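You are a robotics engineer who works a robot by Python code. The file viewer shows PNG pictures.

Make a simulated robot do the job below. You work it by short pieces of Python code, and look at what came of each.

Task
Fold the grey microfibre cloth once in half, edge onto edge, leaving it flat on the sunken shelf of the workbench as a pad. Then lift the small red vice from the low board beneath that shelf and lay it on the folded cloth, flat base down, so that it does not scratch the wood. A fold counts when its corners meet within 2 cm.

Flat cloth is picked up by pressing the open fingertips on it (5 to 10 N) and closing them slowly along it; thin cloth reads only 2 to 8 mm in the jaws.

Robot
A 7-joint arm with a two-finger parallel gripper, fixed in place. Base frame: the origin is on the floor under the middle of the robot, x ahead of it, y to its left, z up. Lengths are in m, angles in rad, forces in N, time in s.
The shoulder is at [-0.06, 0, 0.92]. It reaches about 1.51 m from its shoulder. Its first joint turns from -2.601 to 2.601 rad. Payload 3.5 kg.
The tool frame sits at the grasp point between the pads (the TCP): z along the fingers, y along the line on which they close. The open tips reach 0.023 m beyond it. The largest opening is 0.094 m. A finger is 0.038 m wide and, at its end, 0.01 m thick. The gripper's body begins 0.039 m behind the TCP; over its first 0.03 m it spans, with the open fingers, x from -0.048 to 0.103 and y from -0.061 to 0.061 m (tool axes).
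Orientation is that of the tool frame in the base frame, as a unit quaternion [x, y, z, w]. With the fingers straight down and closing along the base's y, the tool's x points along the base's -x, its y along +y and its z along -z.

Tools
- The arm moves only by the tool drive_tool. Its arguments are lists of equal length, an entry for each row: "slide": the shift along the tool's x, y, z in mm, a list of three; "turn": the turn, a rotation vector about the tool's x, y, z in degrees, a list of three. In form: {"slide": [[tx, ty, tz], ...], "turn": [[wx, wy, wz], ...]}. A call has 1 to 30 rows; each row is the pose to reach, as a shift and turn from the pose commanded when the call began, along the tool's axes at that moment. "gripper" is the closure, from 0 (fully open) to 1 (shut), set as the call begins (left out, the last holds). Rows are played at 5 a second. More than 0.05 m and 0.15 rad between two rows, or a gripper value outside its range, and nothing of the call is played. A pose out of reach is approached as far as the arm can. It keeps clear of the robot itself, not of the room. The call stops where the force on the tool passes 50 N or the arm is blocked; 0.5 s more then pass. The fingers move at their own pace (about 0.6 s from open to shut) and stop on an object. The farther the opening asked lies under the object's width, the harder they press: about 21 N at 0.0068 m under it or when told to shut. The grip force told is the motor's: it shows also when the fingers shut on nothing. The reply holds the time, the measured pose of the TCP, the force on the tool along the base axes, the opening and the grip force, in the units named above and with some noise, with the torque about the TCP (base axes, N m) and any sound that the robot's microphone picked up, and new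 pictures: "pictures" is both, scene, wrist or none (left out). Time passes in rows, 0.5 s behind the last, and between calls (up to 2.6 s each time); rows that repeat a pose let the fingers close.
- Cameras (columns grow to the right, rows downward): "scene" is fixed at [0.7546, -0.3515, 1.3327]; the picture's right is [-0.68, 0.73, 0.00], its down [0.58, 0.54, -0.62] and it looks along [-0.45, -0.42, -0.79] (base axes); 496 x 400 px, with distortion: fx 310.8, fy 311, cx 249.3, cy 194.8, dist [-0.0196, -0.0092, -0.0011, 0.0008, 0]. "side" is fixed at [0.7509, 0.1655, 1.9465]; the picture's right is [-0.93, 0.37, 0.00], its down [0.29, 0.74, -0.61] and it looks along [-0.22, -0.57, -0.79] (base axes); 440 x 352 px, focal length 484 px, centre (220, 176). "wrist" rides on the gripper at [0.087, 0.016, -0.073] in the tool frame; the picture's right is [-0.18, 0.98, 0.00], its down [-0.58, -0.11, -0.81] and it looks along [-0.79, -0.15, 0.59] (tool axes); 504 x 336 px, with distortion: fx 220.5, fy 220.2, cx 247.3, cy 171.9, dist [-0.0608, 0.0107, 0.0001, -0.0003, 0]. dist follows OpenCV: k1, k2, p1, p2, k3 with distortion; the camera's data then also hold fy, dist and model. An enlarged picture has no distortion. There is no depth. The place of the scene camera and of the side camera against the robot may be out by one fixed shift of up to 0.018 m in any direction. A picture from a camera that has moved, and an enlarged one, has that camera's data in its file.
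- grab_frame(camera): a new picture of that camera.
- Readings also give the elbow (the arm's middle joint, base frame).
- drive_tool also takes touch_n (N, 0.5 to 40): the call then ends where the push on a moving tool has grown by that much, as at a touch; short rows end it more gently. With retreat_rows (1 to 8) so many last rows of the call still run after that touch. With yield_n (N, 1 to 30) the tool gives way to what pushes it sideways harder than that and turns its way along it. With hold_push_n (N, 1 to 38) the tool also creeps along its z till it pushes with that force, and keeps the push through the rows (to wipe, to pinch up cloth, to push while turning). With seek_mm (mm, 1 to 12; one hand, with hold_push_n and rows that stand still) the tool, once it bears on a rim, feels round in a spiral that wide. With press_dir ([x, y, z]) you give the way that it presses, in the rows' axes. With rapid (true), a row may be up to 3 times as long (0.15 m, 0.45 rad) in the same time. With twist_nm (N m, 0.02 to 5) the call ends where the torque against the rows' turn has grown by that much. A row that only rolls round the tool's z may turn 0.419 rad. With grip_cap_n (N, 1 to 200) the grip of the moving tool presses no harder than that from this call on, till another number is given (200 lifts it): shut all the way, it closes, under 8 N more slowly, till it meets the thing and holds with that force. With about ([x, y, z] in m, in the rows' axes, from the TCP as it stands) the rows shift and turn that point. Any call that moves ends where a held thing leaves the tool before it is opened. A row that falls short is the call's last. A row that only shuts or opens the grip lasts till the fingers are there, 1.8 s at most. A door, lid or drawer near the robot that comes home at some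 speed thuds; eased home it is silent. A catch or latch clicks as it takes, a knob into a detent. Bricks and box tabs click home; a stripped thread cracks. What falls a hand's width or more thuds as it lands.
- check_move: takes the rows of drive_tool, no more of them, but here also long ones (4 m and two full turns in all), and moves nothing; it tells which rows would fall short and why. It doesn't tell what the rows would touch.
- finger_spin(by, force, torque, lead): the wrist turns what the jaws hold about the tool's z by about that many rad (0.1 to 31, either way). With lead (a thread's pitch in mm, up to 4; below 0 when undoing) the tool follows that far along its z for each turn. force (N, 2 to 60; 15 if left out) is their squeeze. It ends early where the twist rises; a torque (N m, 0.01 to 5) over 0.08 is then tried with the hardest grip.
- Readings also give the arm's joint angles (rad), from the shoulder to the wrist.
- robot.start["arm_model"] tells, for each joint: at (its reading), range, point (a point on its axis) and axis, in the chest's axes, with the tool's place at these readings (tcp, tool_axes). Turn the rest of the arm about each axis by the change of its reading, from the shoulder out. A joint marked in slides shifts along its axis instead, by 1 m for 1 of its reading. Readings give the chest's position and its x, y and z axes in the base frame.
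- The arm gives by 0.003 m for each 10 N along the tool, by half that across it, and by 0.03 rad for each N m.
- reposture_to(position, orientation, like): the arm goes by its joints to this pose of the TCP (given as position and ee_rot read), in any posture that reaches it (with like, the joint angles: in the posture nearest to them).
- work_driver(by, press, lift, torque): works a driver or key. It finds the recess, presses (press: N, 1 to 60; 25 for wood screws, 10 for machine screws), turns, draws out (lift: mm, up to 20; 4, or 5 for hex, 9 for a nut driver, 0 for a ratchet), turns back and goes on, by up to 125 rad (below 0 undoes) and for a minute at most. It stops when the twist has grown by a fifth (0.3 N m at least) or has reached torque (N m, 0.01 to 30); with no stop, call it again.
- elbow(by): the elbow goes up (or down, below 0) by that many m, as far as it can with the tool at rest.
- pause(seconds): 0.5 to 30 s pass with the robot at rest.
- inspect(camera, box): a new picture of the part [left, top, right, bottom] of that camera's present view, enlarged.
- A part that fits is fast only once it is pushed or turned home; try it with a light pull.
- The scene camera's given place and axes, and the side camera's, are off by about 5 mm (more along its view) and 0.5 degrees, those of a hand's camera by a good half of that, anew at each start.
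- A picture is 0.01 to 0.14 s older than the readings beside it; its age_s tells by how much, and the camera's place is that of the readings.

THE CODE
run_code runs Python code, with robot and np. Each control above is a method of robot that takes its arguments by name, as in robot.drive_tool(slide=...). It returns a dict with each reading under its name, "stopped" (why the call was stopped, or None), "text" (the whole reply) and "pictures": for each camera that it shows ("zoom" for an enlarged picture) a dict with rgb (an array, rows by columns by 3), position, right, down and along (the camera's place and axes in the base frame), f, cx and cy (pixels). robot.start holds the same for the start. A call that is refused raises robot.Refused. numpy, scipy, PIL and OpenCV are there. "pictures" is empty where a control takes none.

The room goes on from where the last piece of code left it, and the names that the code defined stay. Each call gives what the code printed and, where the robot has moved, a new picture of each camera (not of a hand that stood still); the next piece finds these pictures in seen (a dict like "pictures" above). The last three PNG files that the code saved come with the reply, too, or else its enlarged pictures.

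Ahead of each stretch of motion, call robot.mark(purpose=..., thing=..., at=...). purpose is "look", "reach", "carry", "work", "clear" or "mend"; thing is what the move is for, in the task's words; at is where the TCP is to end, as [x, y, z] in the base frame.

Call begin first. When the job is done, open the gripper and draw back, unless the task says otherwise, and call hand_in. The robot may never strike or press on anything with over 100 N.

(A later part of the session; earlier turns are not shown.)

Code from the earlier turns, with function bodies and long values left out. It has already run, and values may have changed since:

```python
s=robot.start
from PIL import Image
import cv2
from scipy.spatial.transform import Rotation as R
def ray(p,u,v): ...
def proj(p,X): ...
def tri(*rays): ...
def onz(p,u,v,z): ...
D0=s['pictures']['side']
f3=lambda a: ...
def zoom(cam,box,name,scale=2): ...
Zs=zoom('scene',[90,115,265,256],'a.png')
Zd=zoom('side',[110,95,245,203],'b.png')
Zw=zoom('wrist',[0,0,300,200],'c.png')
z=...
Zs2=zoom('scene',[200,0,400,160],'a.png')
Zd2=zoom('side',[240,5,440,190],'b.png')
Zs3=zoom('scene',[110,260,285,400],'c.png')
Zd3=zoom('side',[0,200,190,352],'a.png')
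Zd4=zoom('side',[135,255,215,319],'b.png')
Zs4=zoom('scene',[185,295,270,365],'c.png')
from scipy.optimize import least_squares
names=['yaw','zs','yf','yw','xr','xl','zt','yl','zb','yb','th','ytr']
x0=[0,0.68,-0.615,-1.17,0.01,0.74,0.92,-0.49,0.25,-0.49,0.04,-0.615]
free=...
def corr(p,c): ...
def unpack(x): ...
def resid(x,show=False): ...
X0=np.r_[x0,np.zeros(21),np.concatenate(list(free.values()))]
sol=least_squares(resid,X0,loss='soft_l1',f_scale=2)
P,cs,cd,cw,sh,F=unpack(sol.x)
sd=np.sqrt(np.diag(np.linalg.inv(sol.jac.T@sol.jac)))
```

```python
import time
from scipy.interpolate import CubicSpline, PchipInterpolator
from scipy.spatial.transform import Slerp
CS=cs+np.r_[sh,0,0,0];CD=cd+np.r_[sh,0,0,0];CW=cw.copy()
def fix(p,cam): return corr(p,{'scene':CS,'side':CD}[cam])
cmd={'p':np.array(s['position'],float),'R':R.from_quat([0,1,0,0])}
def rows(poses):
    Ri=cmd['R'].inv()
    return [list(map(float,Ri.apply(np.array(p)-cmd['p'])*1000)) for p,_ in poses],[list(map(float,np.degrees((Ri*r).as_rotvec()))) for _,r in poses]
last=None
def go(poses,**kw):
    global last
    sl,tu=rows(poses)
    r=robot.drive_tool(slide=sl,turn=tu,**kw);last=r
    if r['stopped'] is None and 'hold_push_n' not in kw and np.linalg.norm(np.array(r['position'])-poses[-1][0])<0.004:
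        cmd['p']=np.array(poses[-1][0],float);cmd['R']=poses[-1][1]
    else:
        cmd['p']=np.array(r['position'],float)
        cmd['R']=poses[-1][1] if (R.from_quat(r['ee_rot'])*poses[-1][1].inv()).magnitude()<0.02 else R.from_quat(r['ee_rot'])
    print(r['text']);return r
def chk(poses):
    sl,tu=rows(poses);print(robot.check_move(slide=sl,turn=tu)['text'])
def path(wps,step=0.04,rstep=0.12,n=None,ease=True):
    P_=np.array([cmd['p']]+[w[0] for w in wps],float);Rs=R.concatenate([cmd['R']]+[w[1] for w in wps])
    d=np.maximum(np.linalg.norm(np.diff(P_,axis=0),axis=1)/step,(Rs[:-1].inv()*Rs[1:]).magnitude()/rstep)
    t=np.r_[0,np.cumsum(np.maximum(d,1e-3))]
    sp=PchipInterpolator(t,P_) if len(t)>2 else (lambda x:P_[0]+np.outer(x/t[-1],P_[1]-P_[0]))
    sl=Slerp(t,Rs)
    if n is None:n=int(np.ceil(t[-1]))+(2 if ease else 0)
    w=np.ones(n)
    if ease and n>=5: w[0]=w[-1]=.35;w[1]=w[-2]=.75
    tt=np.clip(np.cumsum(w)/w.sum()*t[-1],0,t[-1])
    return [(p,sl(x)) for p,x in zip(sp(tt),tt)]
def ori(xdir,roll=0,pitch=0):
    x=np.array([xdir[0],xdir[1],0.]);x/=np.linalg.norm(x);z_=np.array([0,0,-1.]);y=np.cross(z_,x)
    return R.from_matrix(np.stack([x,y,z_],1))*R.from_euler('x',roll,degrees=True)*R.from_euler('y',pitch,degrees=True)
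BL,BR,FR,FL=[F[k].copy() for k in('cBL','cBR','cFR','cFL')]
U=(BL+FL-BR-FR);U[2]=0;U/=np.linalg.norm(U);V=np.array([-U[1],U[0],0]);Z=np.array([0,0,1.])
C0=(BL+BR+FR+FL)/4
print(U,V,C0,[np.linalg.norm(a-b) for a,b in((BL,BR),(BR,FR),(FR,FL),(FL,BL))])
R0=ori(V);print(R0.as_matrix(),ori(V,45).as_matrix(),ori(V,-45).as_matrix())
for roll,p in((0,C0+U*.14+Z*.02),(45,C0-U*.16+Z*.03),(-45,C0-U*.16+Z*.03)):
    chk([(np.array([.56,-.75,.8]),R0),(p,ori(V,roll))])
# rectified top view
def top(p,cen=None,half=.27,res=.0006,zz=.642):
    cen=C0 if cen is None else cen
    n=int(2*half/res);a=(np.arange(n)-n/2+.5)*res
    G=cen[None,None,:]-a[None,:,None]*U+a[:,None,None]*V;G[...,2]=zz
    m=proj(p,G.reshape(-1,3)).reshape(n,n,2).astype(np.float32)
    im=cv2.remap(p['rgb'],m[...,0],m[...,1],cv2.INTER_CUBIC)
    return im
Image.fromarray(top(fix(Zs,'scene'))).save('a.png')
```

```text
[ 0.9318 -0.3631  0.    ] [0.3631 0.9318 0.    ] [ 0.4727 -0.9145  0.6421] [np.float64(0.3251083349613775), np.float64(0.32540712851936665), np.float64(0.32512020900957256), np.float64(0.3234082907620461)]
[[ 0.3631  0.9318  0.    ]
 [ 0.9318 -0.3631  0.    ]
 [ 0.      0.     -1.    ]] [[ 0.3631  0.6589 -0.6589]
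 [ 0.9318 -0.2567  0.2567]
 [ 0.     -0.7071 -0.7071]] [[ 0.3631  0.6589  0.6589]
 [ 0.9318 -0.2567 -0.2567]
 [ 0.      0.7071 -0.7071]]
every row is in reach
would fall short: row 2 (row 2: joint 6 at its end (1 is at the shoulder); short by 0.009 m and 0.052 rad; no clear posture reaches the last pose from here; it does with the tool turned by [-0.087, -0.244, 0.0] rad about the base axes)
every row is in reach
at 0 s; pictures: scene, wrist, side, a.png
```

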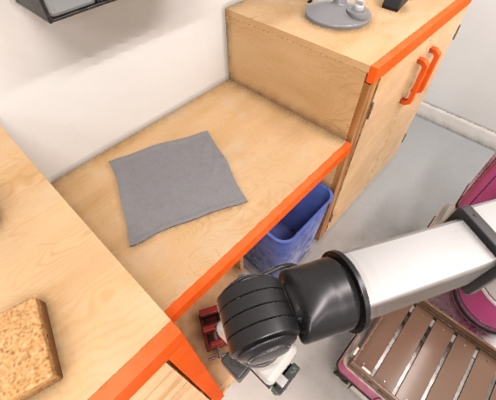

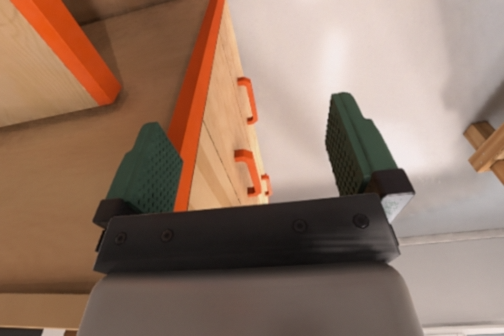

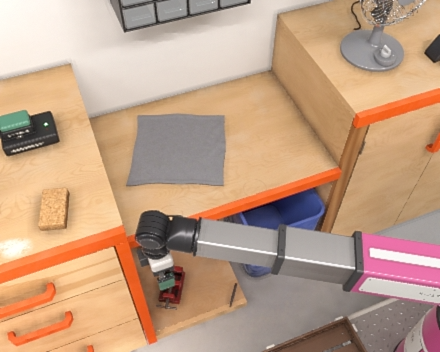

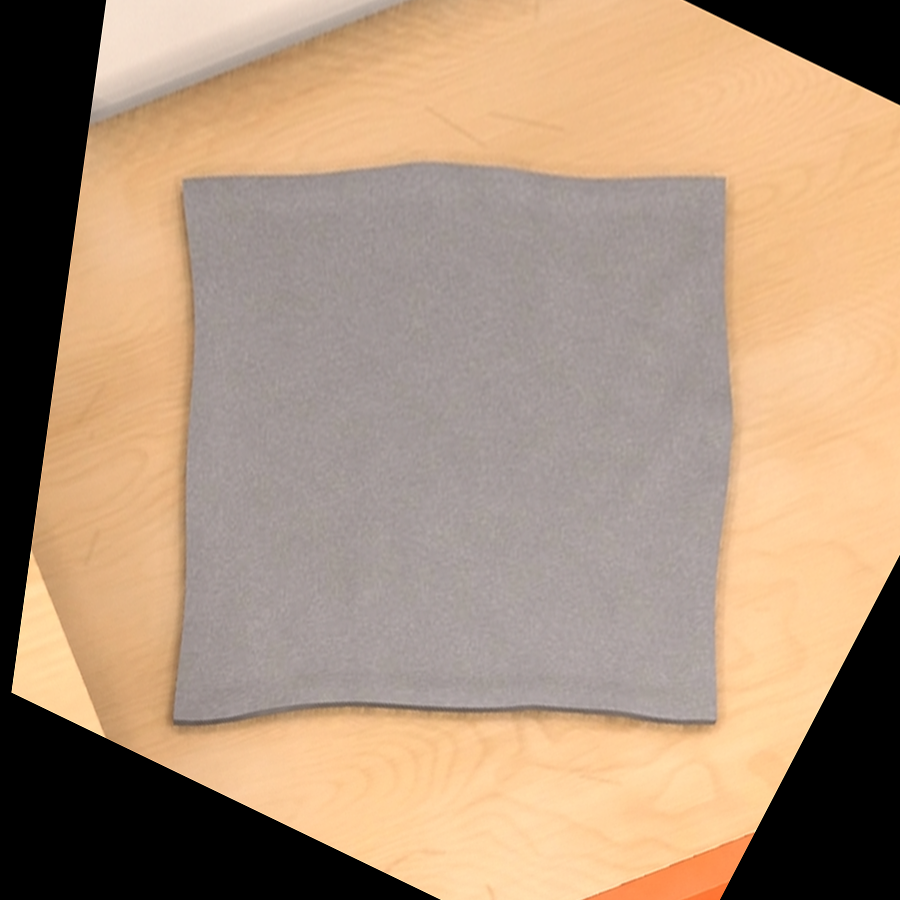

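```python
def mesh(n,L=.325):
    a=np.linspace(-L/2,L/2,n);X=np.stack(list(np.meshgrid(a,a,indexing='ij'))+[np.zeros((n,n))],-1).reshape(-1,3)
    T=[];diag=set()
    for i in range(n-1):
        for j in range(n-1):
            a_,b,c,d=i*n+j,(i+1)*n+j,(i+1)*n+j+1,i*n+j+1
            if (i+j)%2: T+=[(a_,b,c),(a_,c,d)];diag.add((min(a_,c),max(a_,c)))
            else: T+=[(a_,b,d),(b,c,d)];diag.add((min(b,d),max(b,d)))
    E={}
    for t in T:
        for k in range(3):E.setdefault(tuple(sorted((t[k],t[(k+1)%3]))),[]).append(t[(k+2)%3])
    N=n*n;Q=np.zeros((N,N))
    cot=lambda a,b:(a@b)/np.linalg.norm(np.cross(a,b))
    for (i,j),o in E.items():
        if len(o)==2:
            x0,x1,x2,x3=X[[i,j,o[0],o[1]]];e0=x1-x0;e1=x2-x0;e2=x3-x0;e3=x2-x1;e4=x3-x1
            c1,c2,c3,c4=cot(e0,e1),cot(e0,e2),cot(-e0,e3),cot(-e0,e4)
            K=np.array([c3+c4,c1+c2,-c1-c3,-c2-c4]);A=(np.linalg.norm(np.cross(e0,e1))+np.linalg.norm(np.cross(e0,e2)))/2
            ix=[i,j,o[0],o[1]];Q[np.ix_(ix,ix)]+=np.outer(K,K)/A
    Es=list(E);return X,np.array(T),np.array(Es),np.array([e in diag for e in Es]),Q
import scipy.sparse as sps
def sim(trajs,cb,shear,n=13,T=5.,mu=.6,dt=4e-4,snap=()):
    X,Tr,E,dg,Q=mesh(n);N=n*n;nb=len(trajs);h=.325/(n-1);m=.3*h*h
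    D=sps.csr_matrix((np.r_[np.ones(len(E)),-np.ones(len(E))],(np.r_[np.arange(len(E)),np.arange(len(E))],np.r_[E[:,1],E[:,0]])),shape=(len(E),N));DT=D.T.tocsr();Qs=sps.csr_matrix(Q)
    L0=np.linalg.norm(D@X,axis=1)[:,None];k=np.where(dg[:,None],np.array(shear)[None,:],1.)*m/dt**2*.25
    Bb=(2.94*np.array(cb)**3)[None,:,None]
    x=np.repeat(X[:,None,:],nb,1).copy();v=np.zeros_like(x)
    g=[(n-1)*n+n//2+j for j in(-1,0,1)];off=X[g]-X[g[1]];off*=1
    out={}
    ns=int(T/dt);tt=np.linspace(0,1,ns);G=np.stack([f(tt) for f in trajs],1)
    for it in range(ns+int(1/dt)):
        d=(D@x.reshape(N,-1)).reshape(-1,nb,3);l=np.sqrt((d*d).sum(2))
        f=-(DT@(d*(k*(l-L0)/l)[...,None]).reshape(len(E),-1)).reshape(N,nb,3)-Bb*(Qs@x.reshape(N,-1)).reshape(N,nb,3)
        v+=dt*f/m;v[...,2]-=9.81*dt;v*=1-dt*6
        pen=np.maximum(-(x[...,2]/dt+v[...,2]),0);v[...,2]+=pen
        sp=np.hypot(v[...,0],v[...,1])+1e-12;v[...,:2]*=np.maximum(1-mu*pen/sp,0)[...,None]
        x+=dt*v
        if it<ns: x[g]=G[it][None]+off[:,None];v[g]=0
        for q in snap:
            if it==int(q*(ns-1)):out[q]=x.copy()
    out['end']=x;return out,Tr
def poly(pts):
    pts=np.array(pts,float);t=np.r_[0,np.cumsum(np.linalg.norm(np.diff(pts,axis=0),axis=1))];t/=t[-1];f=PchipInterpolator(t,pts)
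    return lambda tt:np.stack([f(tt)[:,0],0*tt,f(tt)[:,1]],1)
a=.1625
arc=lambda H,e=0.015:[(a*np.cos(t),H*np.sin(t)+e*t/np.pi) for t in np.linspace(0,np.pi,15)]
PT={'semi':arc(.158),'h.11':arc(.11),'h.07':arc(.07),'h.04':arc(.04),'tri':[(a,0),(a/2,a/2),(0,a),(-a/2,a/2),(-a,.015)],'hi_then_low':[(a,0),(.12,.1),(0.03,.155),(-.02,.12),(-.06,.05),(-a,.02)]}
cases=[(k,c,sh_) for k in PT for c in(.012,.02,.035) for sh_ in(1,.01)]
t0=time.time();out,Tr=sim([poly(PT[k]) for k,_,_ in cases],[c for _,c,_ in cases],[q for _,_,q in cases],T=4,snap=(.25,.5,.75,1));print(time.time()-t0)
n=13;x=out['end']
for b,c in enumerate(cases): print(c,(x[(n-1)*n,b]-x[0,b])*100,(x[n*n-1,b]-x[n-1,b])*100)
```

```text
21.10006356239319
('semi', 0.012, 1) [ 4.3931 12.4733 -0.    ] [  5.4694 -12.4347  -0.    ]
('semi', 0.012, 0.01) [ 8.2272 13.5446  0.    ] [  8.2272 -13.5446   0.    ]
('semi', 0.02, 1) [ 5.9902 12.9497 -0.    ] [  5.9902 -12.9497   0.    ]
('semi', 0.02, 0.01) [ 3.9856 11.233   0.    ] [  3.9856 -11.233   -0.    ]
('semi', 0.035, 1) [ 0.0032 -0.0002  0.    ] [0.0032 0.0002 0.    ]
('semi', 0.035, 0.01) [ 0.0019 -0.0037  0.    ] [0.0019 0.0037 0.    ]
('h.11', 0.012, 1) [8.1262 8.1239 0.    ] [ 8.1262 -8.1239  0.    ]
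('h.11', 0.012, 0.01) [13.3008 13.5609  0.    ] [ 13.3008 -13.5609   0.    ]
('h.11', 0.02, 1) [8.1324 8.1202 0.    ] [ 8.1323 -8.1202  0.    ]
('h.11', 0.02, 0.01) [13.2128 13.5571  0.    ] [ 13.2128 -13.5571   0.    ]
('h.11', 0.035, 1) [ 0.001  -0.0031 -0.    ] [ 0.001   0.0031 -0.    ]
('h.11', 0.035, 0.01) [ 0.0018 -0.0019  0.    ] [0.0018 0.0019 0.    ]
('h.07', 0.012, 1) [2.709  2.7052 0.    ] [ 2.709  -2.7052  0.    ]
('h.07', 0.012, 0.01) [13.5205 13.546   0.    ] [ 13.5205 -13.546    0.    ]
('h.07', 0.02, 1) [ 8.9575  7.8006 -0.    ] [ 8.9575 -7.8006 -0.    ]
('h.07', 0.02, 0.01) [ 6.0196  2.6007 -0.    ] [ 6.0196 -2.6007 -0.    ]
('h.07', 0.035, 1) [-0.0008  0.0015 -0.    ] [-0.0008 -0.0015  0.    ]
('h.07', 0.035, 0.01) [ 0.0012 -0.0048  0.    ] [0.0012 0.0048 0.    ]
('h.04', 0.012, 1) [13.5612  4.7218  0.    ] [13.5612 -4.7218  0.    ]
('h.04', 0.012, 0.01) [13.7075 11.9523  0.    ] [ 13.7075 -11.9523   0.    ]
('h.04', 0.02, 1) [ 5.4167 -0.0014 -0.    ] [5.4167 0.0014 0.    ]
('h.04', 0.02, 0.01) [5.6513 5.4229 0.    ] [ 5.6513 -5.4229  0.    ]
('h.04', 0.035, 1) [ 1.4316 -0.0074  0.    ] [1.4316 0.0074 0.    ]
('h.04', 0.035, 0.01) [-0.0052  0.0005  0.    ] [-0.0052 -0.0005 -0.    ]
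('tri', 0.012, 1) [12.0026 13.5295  0.    ] [ 13.6079 -13.5588   0.    ]
('tri', 0.012, 0.01) [ 6.3892 11.4418  0.    ] [  6.3885 -11.4399   0.    ]
('tri', 0.02, 1) [14.0099 13.5114 -0.    ] [ 14.0097 -13.5118  -0.    ]
('tri', 0.02, 0.01) [10.9143 13.0853 -0.    ] [ 10.9143 -13.0853   0.    ]
('tri', 0.035, 1) [-0.0025 -0.0005  0.    ] [-0.0025  0.0005  0.    ]
('tri', 0.035, 0.01) [ 0.0028 -0.0008 -0.    ] [0.0028 0.0008 0.    ]
('hi_then_low', 0.012, 1) [12.0507 13.4385  0.    ] [ 12.2245 -13.2126  -0.    ]
('hi_then_low', 0.012, 0.01) [13.6685 13.4679 -0.    ] [ 13.5322 -13.6128   0.    ]
('hi_then_low', 0.02, 1) [7.3388 8.7442 0.    ] [ 7.3975 -8.5412 -0.    ]
('hi_then_low', 0.02, 0.01) [13.217  13.5542  0.    ] [ 13.217  -13.5542  -0.    ]
('hi_then_low', 0.035, 1) [ 5.4132 -0.0005  0.    ] [5.4132 0.0005 0.    ]
('hi_then_low', 0.035, 0.01) [0.0026 0.0005 0.    ] [ 0.0026 -0.0005  0.    ]
at 0 s; pictures: none, as the robot has not moved
```

```python
def sim2(stages,cb,shear,n=13,mu=.6,dt=4e-4):
    # stages: list of (vertex index per case, function(start xyz, case)->path, T)
    X,Tr,E,dg,Q=mesh(n);N=n*n;nb=len(cb);h=.325/(n-1);m=.3*h*h
    D=sps.csr_matrix((np.r_[np.ones(len(E)),-np.ones(len(E))],(np.r_[np.arange(len(E)),np.arange(len(E))],np.r_[E[:,1],E[:,0]])),shape=(len(E),N));DT=D.T.tocsr();Qs=sps.csr_matrix(Q)
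    L0=np.linalg.norm(D@X,axis=1)[:,None];k=np.where(dg[:,None],np.array(shear)[None,:],1.)*m/dt**2*.25
    Bb=(2.94*np.array(cb)**3)[None,:,None]
    x=np.repeat(X[:,None,:],nb,1).copy();v=np.zeros_like(x);outs=[];ar=np.arange(nb)
    for g,tgt,H,T in stages:
        ns=int(T/dt);tt=np.linspace(0,np.pi,ns);s0=x[g,ar].copy();e0=tgt(x)
        for it in range(ns+int(.7/dt)):
            d=(D@x.reshape(N,-1)).reshape(-1,nb,3);l=np.sqrt((d*d).sum(2))
            f=-(DT@(d*(k*(l-L0)/l)[...,None]).reshape(len(E),-1)).reshape(N,nb,3)-Bb*(Qs@x.reshape(N,-1)).reshape(N,nb,3)
            v+=dt*f/m;v[...,2]-=9.81*dt;v*=1-dt*6
            pen=np.maximum(-(x[...,2]/dt+v[...,2]),0);v[...,2]+=pen
            sp=np.hypot(v[...,0],v[...,1])+1e-12;v[...,:2]*=np.maximum(1-mu*pen/sp,0)[...,None]
            x+=dt*v
            if it<ns:
                p=s0+(e0-s0)*(1-np.cos(tt[it]))/2;p[:,2]+=H*np.sin(tt[it]);x[g,ar]=p;v[g,ar]=0
        outs.append(x.copy())
    return outs,Tr
from PIL import ImageDraw
def draw(xs,Tr,n,labels,name,cols=6,W=200):
    im=Image.new('RGB',(W*cols,W*((len(xs)+cols-1)//cols)),'white');dr=ImageDraw.Draw(im)
    for b,x in enumerate(xs):
        o=np.array([b%cols*W+W/2,b//cols*W+W/2]);q=x[:,:2]*W/.44+o
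        for t in Tr:
            nz=np.cross(x[t[1]]-x[t[0]],x[t[2]]-x[t[0]])[2]
            dr.polygon([tuple(a) for a in q[t]],outline=(150,150,255) if nz>0 else (255,120,120))
        e=q[(n-1)*n:];dr.line([tuple(a) for a in e],fill='black',width=2);dr.text(tuple(o-W/2+2),labels[b],fill='black')
    im.save(name)
n=11
cases=[(H,c,sh_) for H in(.15,.08) for sh_ in(1,.01) for c in(.012,.018,.024,.03,.035,.045)]
Hs=np.array([c[0] for c in cases]);up=np.array([0,0,.008])
t0=time.time()
outs,Tr=sim2([(np.full(len(cases),(n-1)*n),lambda x:x[0]+up,Hs,3.5),(np.full(len(cases),n*n-1),lambda x:x[n-1]+up,Hs*.6,3)],[c[1] for c in cases],[c[2] for c in cases],n=n)
print(time.time()-t0)
for o,nm in zip(outs,('a.png','b.png')):draw([o[:,b] for b in range(len(cases))],Tr,n,[str(c) for c in cases],nm)
outs,Tr=sim2([(np.full(len(cases),(n-1)*n+n//2),lambda x:x[n//2]+up,Hs,3.5)],[c[1] for c in cases],[c[2] for c in cases],n=n)
draw([outs[0][:,b] for b in range(len(cases))],Tr,n,[str(c) for c in cases],'c.png')
```

```text
16.358471870422363
at 0 s; pictures: a.png, b.png, c.png
```

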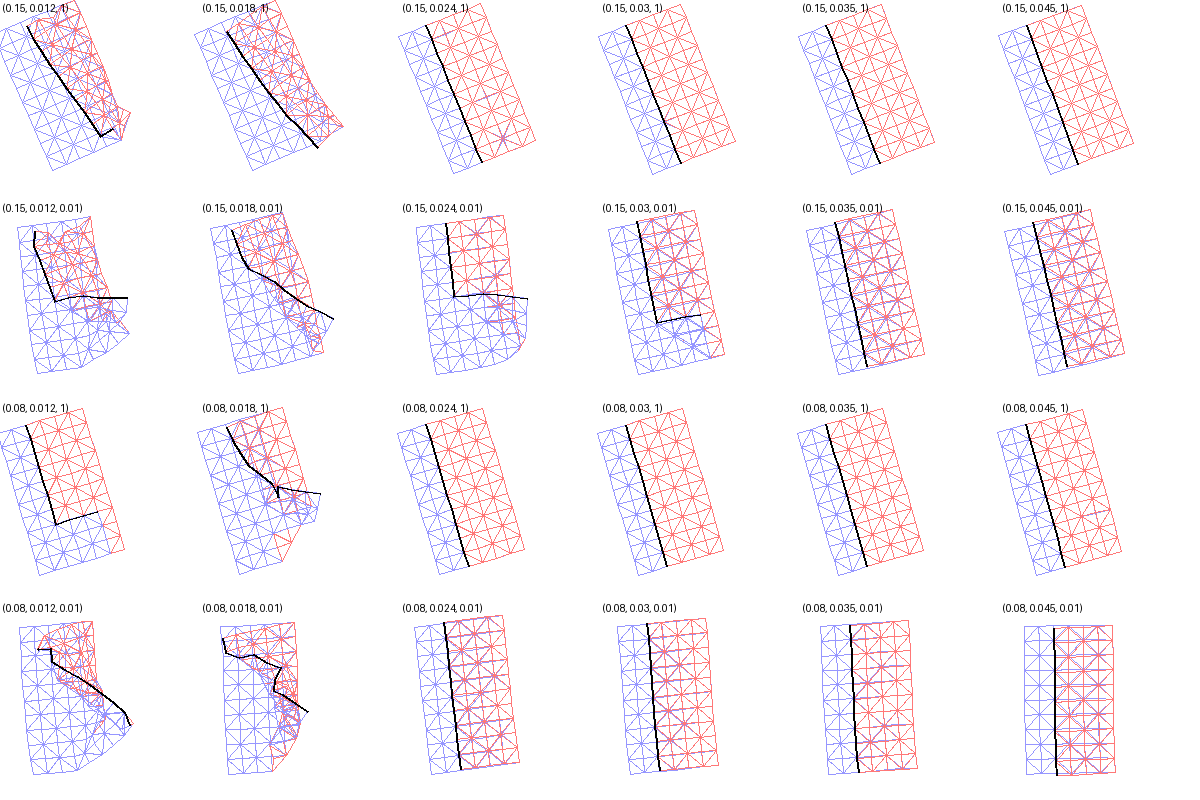

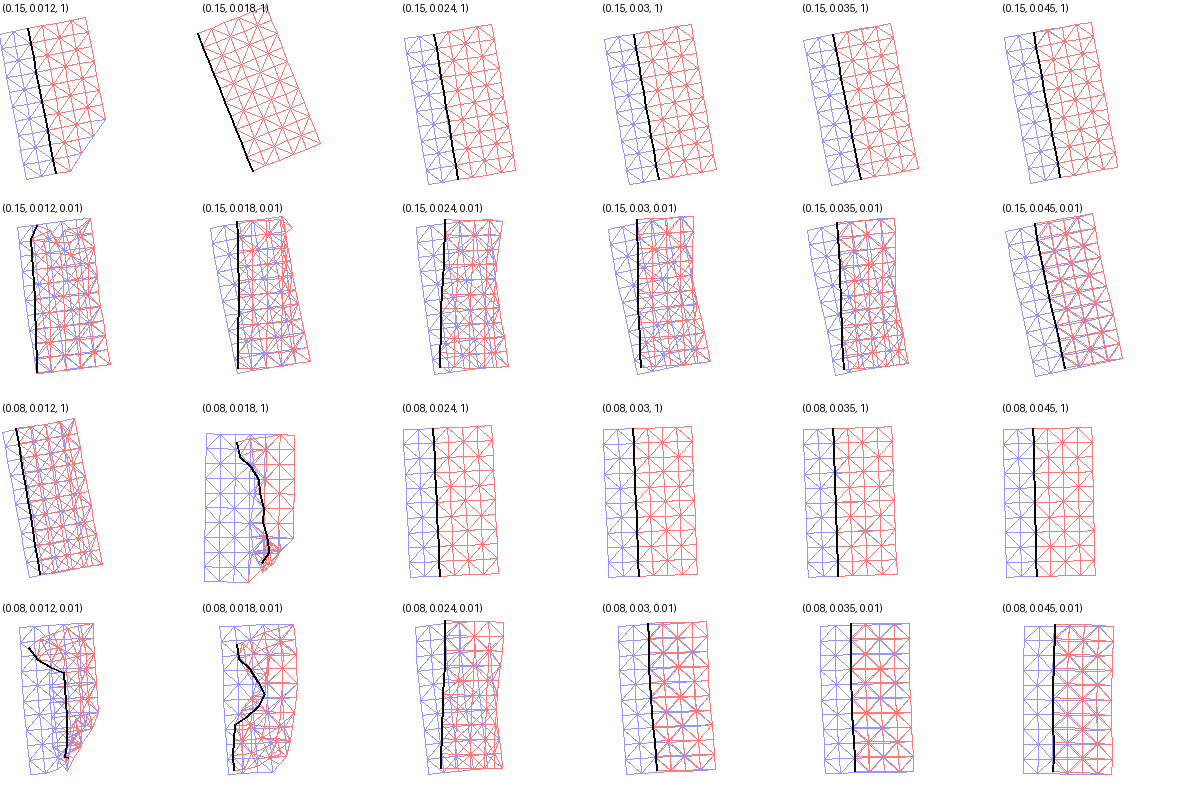

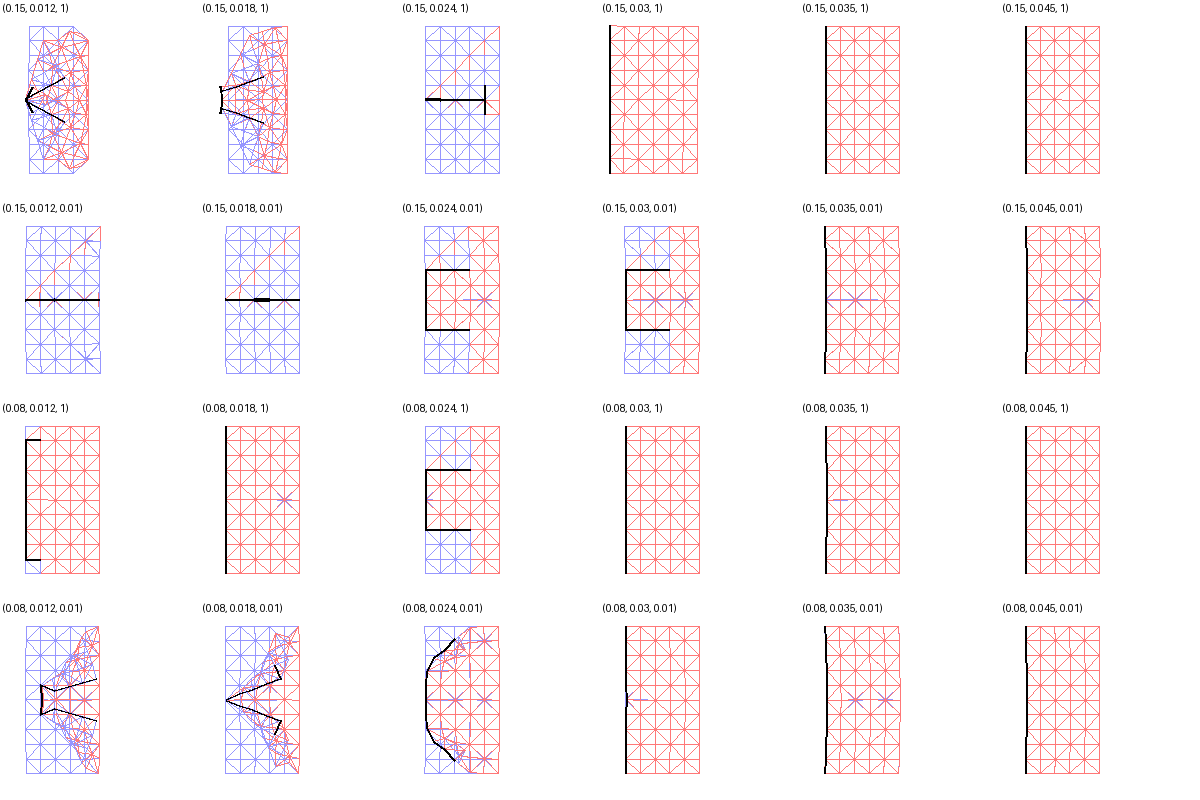

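```python
A1=zoom('scene',[100,150,182,216],'a.png');A2=zoom('scene',[112,188,194,254],'b.png');A3=zoom('scene',[175,125,257,191],'c.png')
g=top(fix(Zs,'scene')).astype(float);gr=cv2.GaussianBlur(g.mean(2),(0,0),3)
im=np.clip((gr-cv2.GaussianBlur(gr,(0,0),25))*18+128,0,255).astype(np.uint8);Image.fromarray(im).save('c.png')
```

```text
at 0 s; pictures: a.png, b.png, c.png
```

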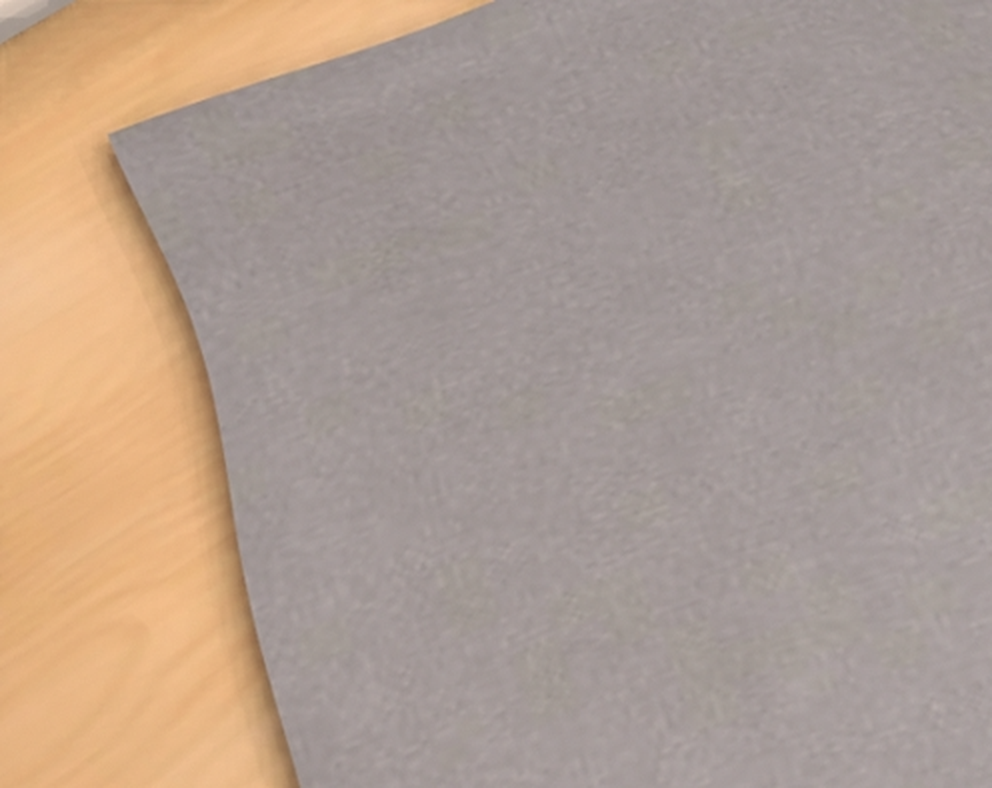

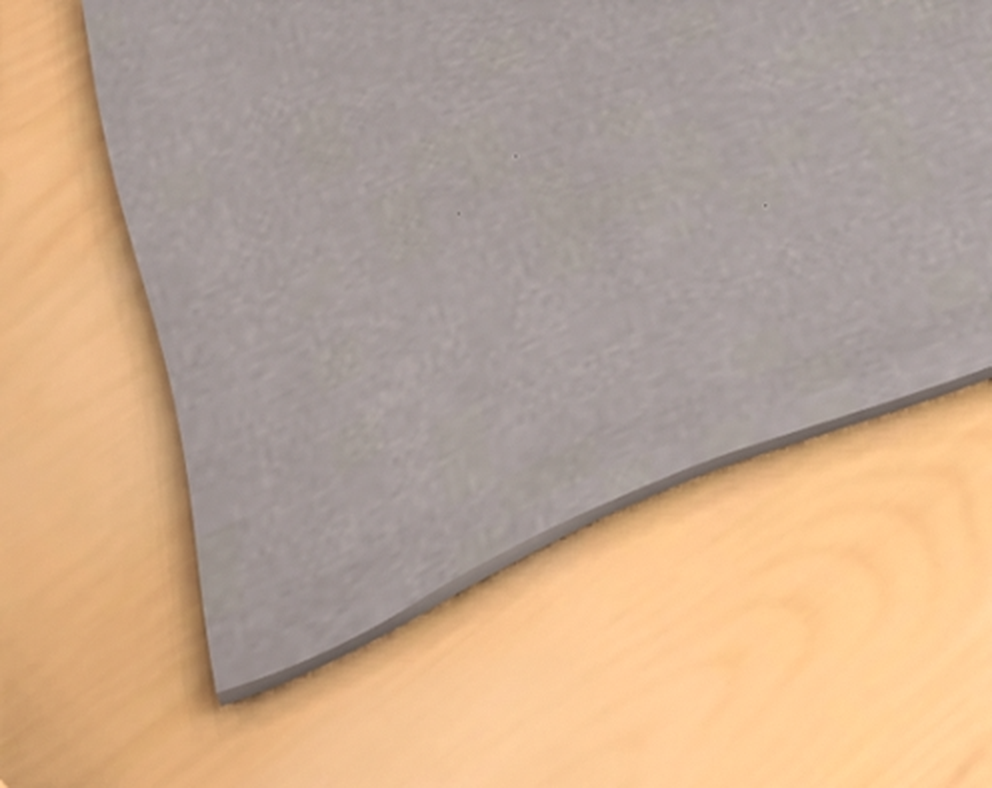

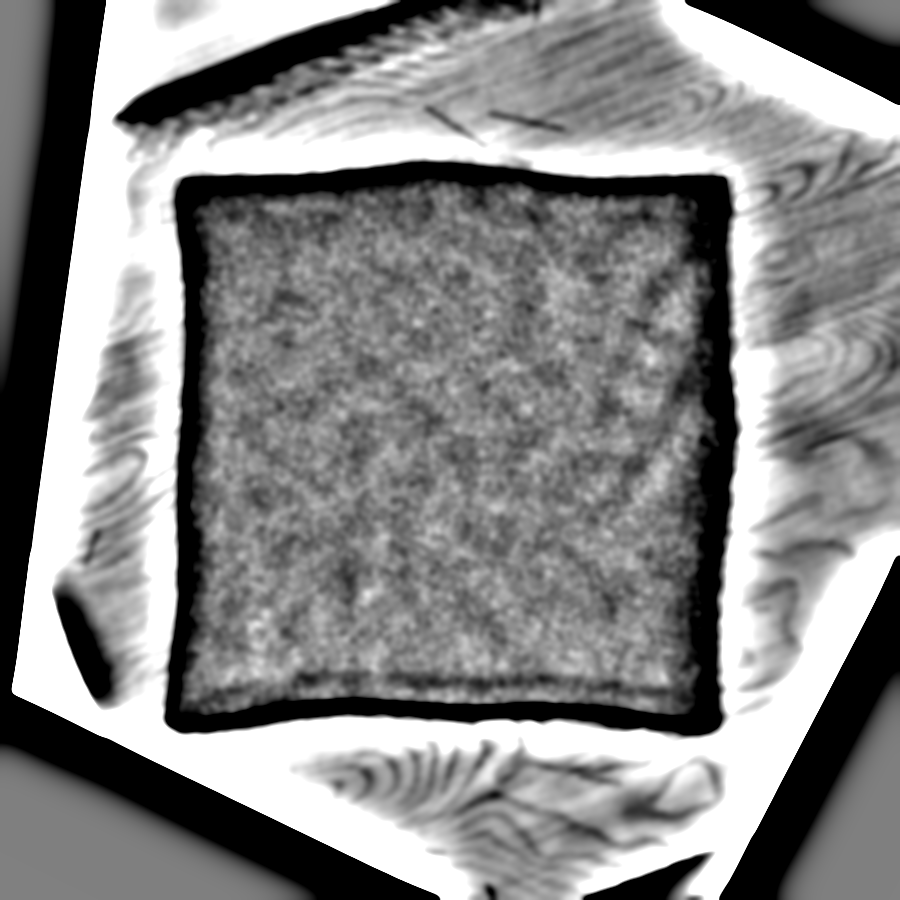

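```python
uv=lambda u,v,z: np.r_[(C0+U*u+V*v)[:2],z]
Rst=cmd['R'];mid=lambda f:Slerp([0,1],R.concatenate([Rst,R0]))(f)
robot.mark(purpose='reach',thing='grey microfibre cloth',at=list(map(float,uv(.122,0,.665))))
ps=path([(np.array([.60,-.475,.82]),mid(.25)),(np.array([.575,-.62,.805]),mid(.7)),(uv(.07,.15,.775),R0)],step=.04,rstep=.13)
print(len(ps));chk(ps)
r=go(ps,gripper=0.36)
```

```text
18
every row is in reach
t: 4.6
position: [0.5923, -0.7991, 0.7747]
ee_rot: [0.825, 0.565, 0.001, 0.001]
contact_force: [0.3, 0.0, -1.0]
torque: [0.01, 0.01, -0.03]
gripper_width: 0.0599
gripper_force: 0.0
joint angles: [0.887, 1.599, 0.241, 0.25, 0.0, -1.597, 1.054]
elbow: [0.5282, -0.7214, 0.9449]
joints allow a turn about the tool's z of: [1.92, -4.014]
chest position: [-0.0595, -0.0017, 0.9184]
chest axes: [[1.0, -0.0001, 0.0003], [0.0001, 1.0, 0.0011], [-0.0003, -0.0011, 1.0]]
at 5 s; pictures: scene, wrist, side
```

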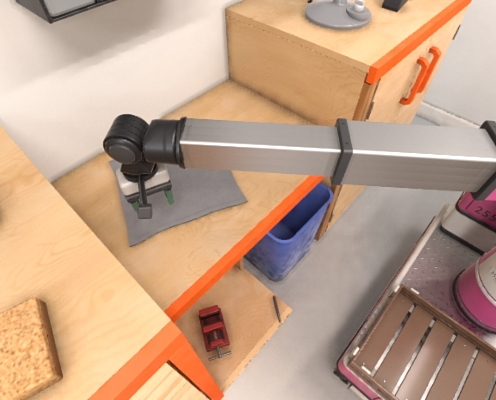

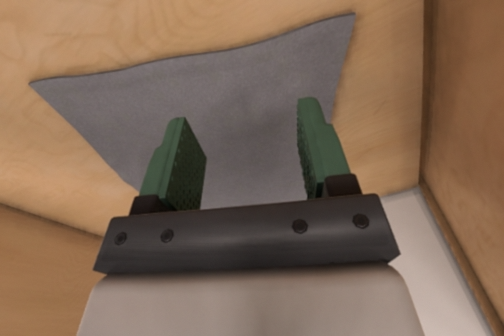

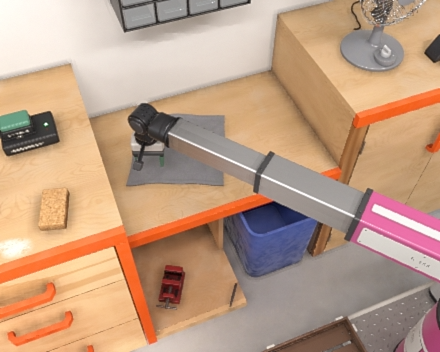

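```python
W1=seen['wrist']
Wa=zoom('wrist',[0,20,150,120],'a.png');Wb=zoom('wrist',[290,0,504,215],'b.png')
Vs=zoom('scene',[175,297,257,363],'c.png')
```

```text
at 5 s; pictures: a.png, b.png, c.png
```

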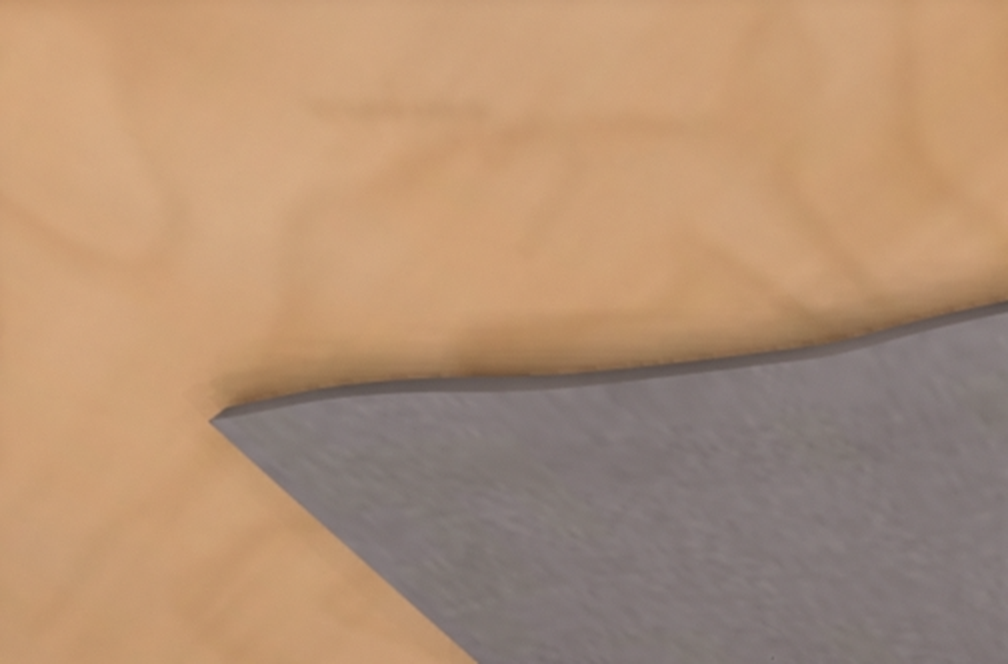

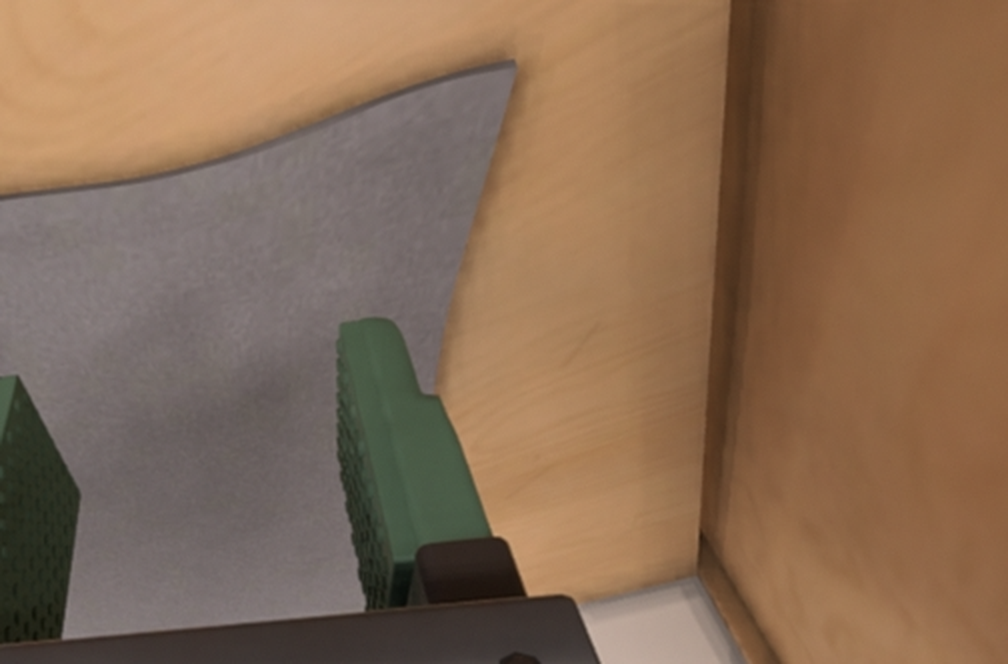

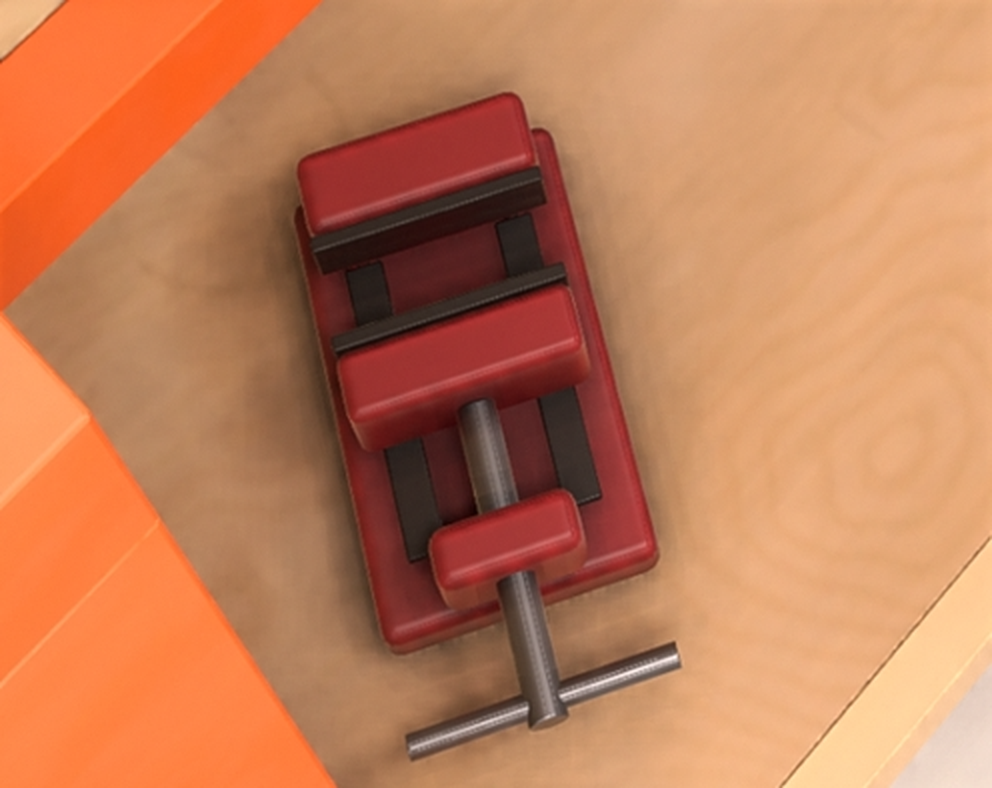

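```python
Vd=zoom('side',[135,257,208,316],'a.png');Hs_=zoom('scene',[95,140,205,228],'b.png');Hd_=zoom('side',[110,110,190,174],'c.png')
for p,c in((Hs_,'scene'),(Hd_,'side')):
    print(proj(fix(p,c),np.array([cmd['p']+cmd['R'].apply([a,b,.023]) for a in(.019,-.019) for b in(.03,.04,-.03,-.04)])))
```

```text
[[446.1758 658.9641]
 [406.8029 673.2304]
 [676.3035 575.58  ]
 [713.6697 562.0408]
 [410.5806 550.5678]
 [372.2378 564.0143]
 [634.8581 471.9151]
 [671.302  459.1345]]
[[345.1662 620.8455]
 [310.0682 620.9572]
 [555.6973 620.1754]
 [590.7763 620.0638]
 [357.3436 518.2527]
 [322.7728 518.3587]
 [564.7131 517.6163]
 [599.2654 517.5103]]
at 5 s; pictures: a.png, b.png, c.png
```

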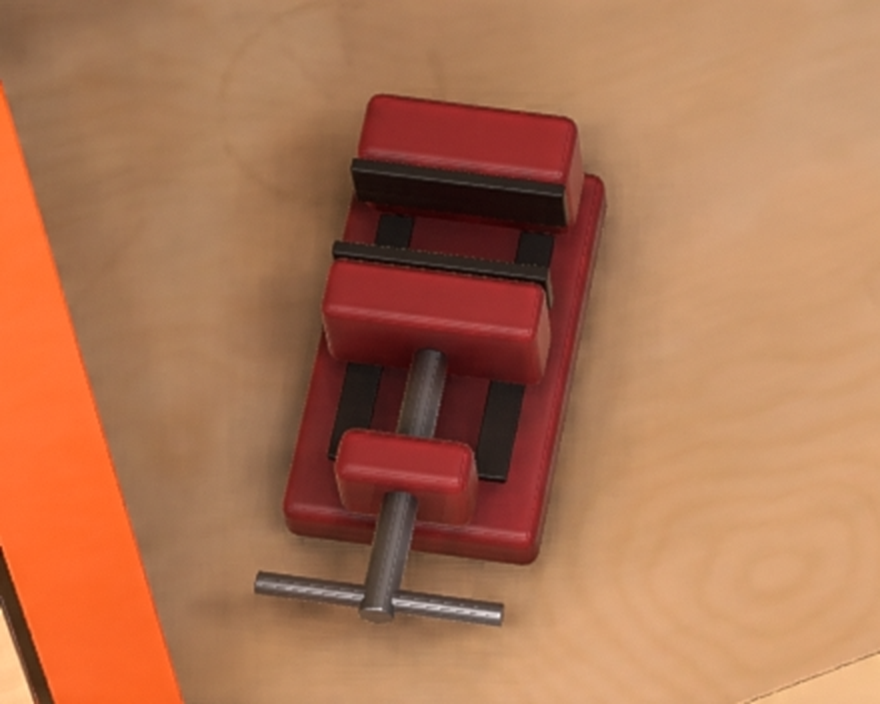

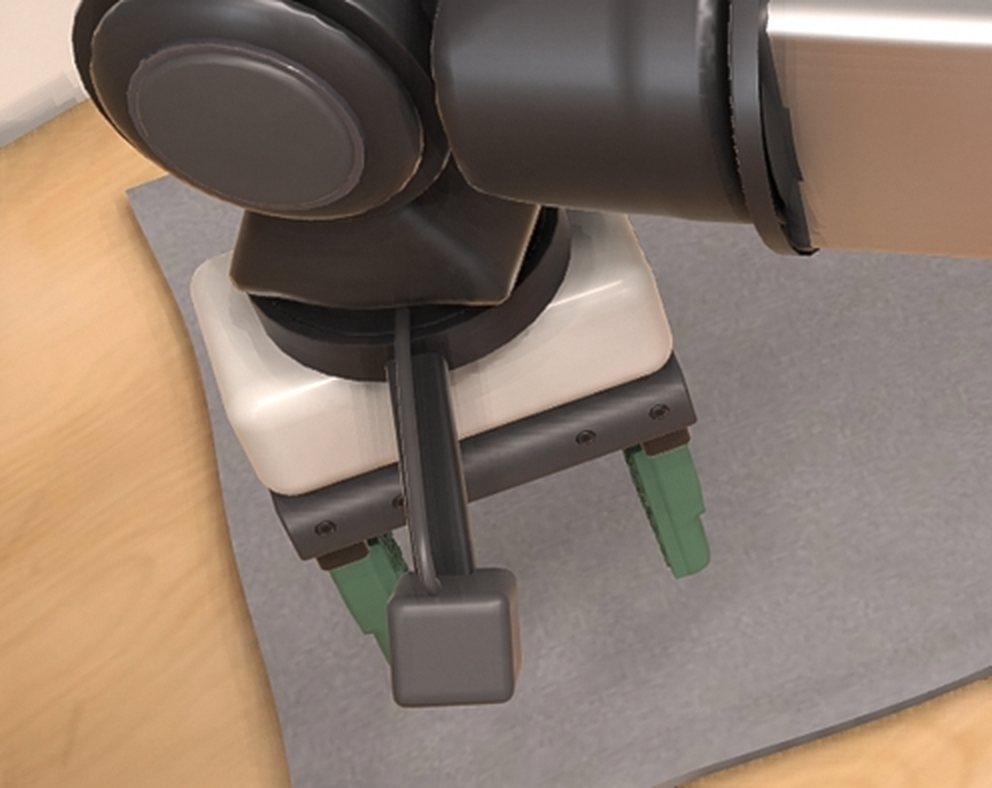

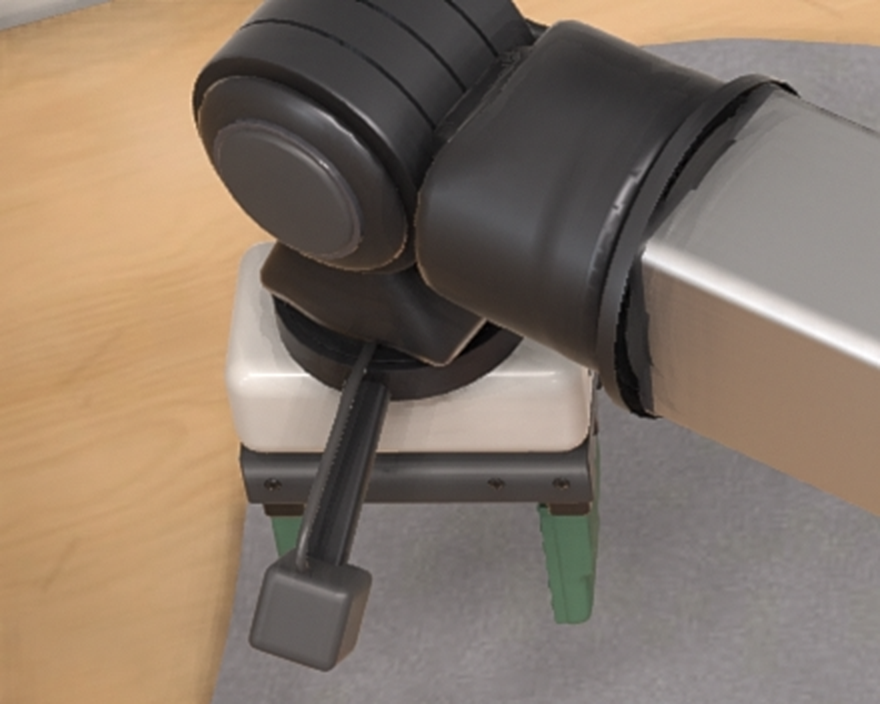

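```python
print(tri(ray(Wa,210,421),ray(fix(Zs,'scene'),888,479),ray(fix(Zd,'side'),741,589)),FR)
print(tri(ray(Wb,516,65),ray(fix(Zs,'scene'),231,731),ray(fix(Zd,'side'),105,589)),FL)
print(onz(Wa,210,421,.642),onz(Wb,516,65,.642))
def toUV(p): return np.array([(p-C0)@U,(p-C0)@V,p[2]])
sz=fix(Zs,'scene')
for q in((115,260),(160,360),(172,430),(188,510),(212,590),(231,731),(665,88),(765,238),(790,290),(825,380),(888,479)): print(q,toUV(onz(sz,*q,.642)))
```

```text
(array([ 0.3837, -0.7041,  0.6447]), [0.001187760959767893, 0.0004530945563813215, 0.0007347708489838871]) [ 0.3831 -0.705   0.6422]
(array([ 0.6846, -0.8281,  0.6355]), [0.0016518232973238732, 0.000599491980085129, 0.0011313292549136498]) [ 0.6856 -0.824   0.6421]
[ 0.3787 -0.7046  0.642 ] [ 0.6821 -0.8235  0.642 ]
(115, 260) [ 0.1597 -0.1607  0.642 ]
(160, 360) [ 0.1515 -0.0755  0.642 ]
(172, 430) [ 0.1552 -0.0249  0.642 ]
(188, 510) [0.1581 0.0296 0.642 ]
(212, 590) [0.1574 0.0821 0.642 ]
(231, 731) [0.1656 0.1618 0.642 ]
(665, 88) [-0.1657 -0.163   0.642 ]
(765, 238) [-0.1705 -0.0195  0.642 ]
(790, 290) [-0.1673  0.023   0.642 ]
(825, 380) [-0.1582  0.0898  0.642 ]
(888, 479) [-0.16    0.1624  0.642 ]
at 5 s; pictures: none, as the robot has not moved
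```

```python
UP=.119
robot.mark(purpose='reach',thing='grey microfibre cloth',at=list(map(float,uv(UP,0,.665))))
r=go(path([(uv(.108,.03,.715),R0),(uv(UP,0,.68),R0)],step=.035))
r=go([(uv(UP,0,.68-.004*i),R0) for i in range(1,8)],touch_n=3)
```

```text
t: 6.6
position: [0.584, -0.9562, 0.6795]
ee_rot: [0.825, 0.565, 0.001, 0.001]
contact_force: [-0.3, 0.6, -0.4]
torque: [-0.02, 0.02, 0.0]
gripper_width: 0.0599
gripper_force: 0.2
joint angles: [0.977, 1.513, 0.302, 0.311, 0.0, -1.511, 0.962]
elbow: [0.5307, -0.8752, 0.861]
joints allow a turn about the tool's z of: [1.92, -3.84]
chest position: [-0.0595, -0.002, 0.9184]
chest axes: [[1.0, 0.0, 0.0003], [0.0, 1.0, 0.0014], [-0.0003, -0.0014, 1.0]]
t: 8.1
position: [0.5854, -0.9552, 0.6661]
ee_rot: [0.825, 0.565, 0.001, 0.0]
contact_force: [-0.9, -0.9, 2.0]
torque: [0.03, 0.03, 0.0]
gripper_width: 0.0599
gripper_force: 0.4
joint angles: [0.977, 1.503, 0.302, 0.312, -0.002, -1.501, 0.963]
elbow: [0.5297, -0.8709, 0.8466]
joints allow a turn about the tool's z of: [1.92, -3.84]
chest position: [-0.0595, -0.0019, 0.9184]
chest axes: [[1.0, 0.0, 0.0004], [0.0, 1.0, 0.0013], [-0.0004, -0.0013, 1.0]]
stopped in row 5: the force on the tool changed by as much as was asked; the commanded pose now lies on the row's line, as far along as the tool got
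at 8 s; pictures: scene, wrist, side
```

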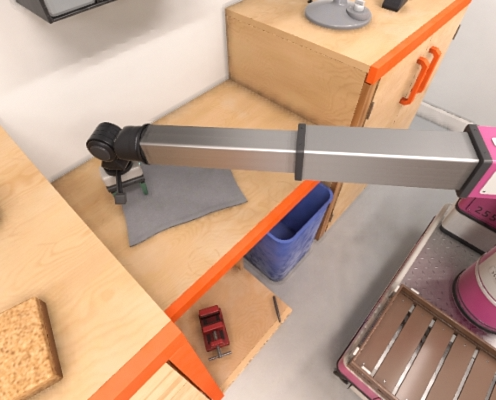

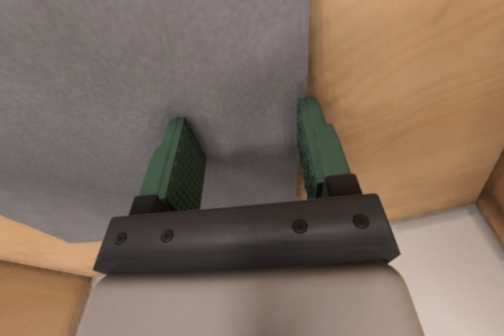

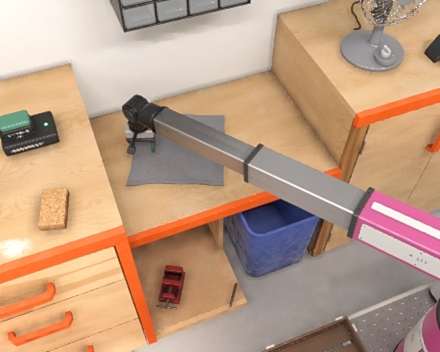

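```python
Wa=zoom('wrist',[230,60,400,215],'a.png');Hs_=zoom('scene',[85,155,167,221],'b.png');Hd_=zoom('side',[110,110,183,169],'c.png')
print(toUV(cmd['p']))
for q in((308,10),(308,50),(307,90),(297,180),(297,195)):print(toUV(onz(seen['wrist'],*q,.643)))
```

```text
[0.1198 0.003  0.6661]
[0.1534 0.0571 0.643 ]
[0.1537 0.0417 0.643 ]
[0.1537 0.0217 0.643 ]
[ 0.1484 -0.0586  0.643 ]
[ 0.1484 -0.0824  0.643 ]
at 8 s; pictures: a.png, b.png, c.png
```

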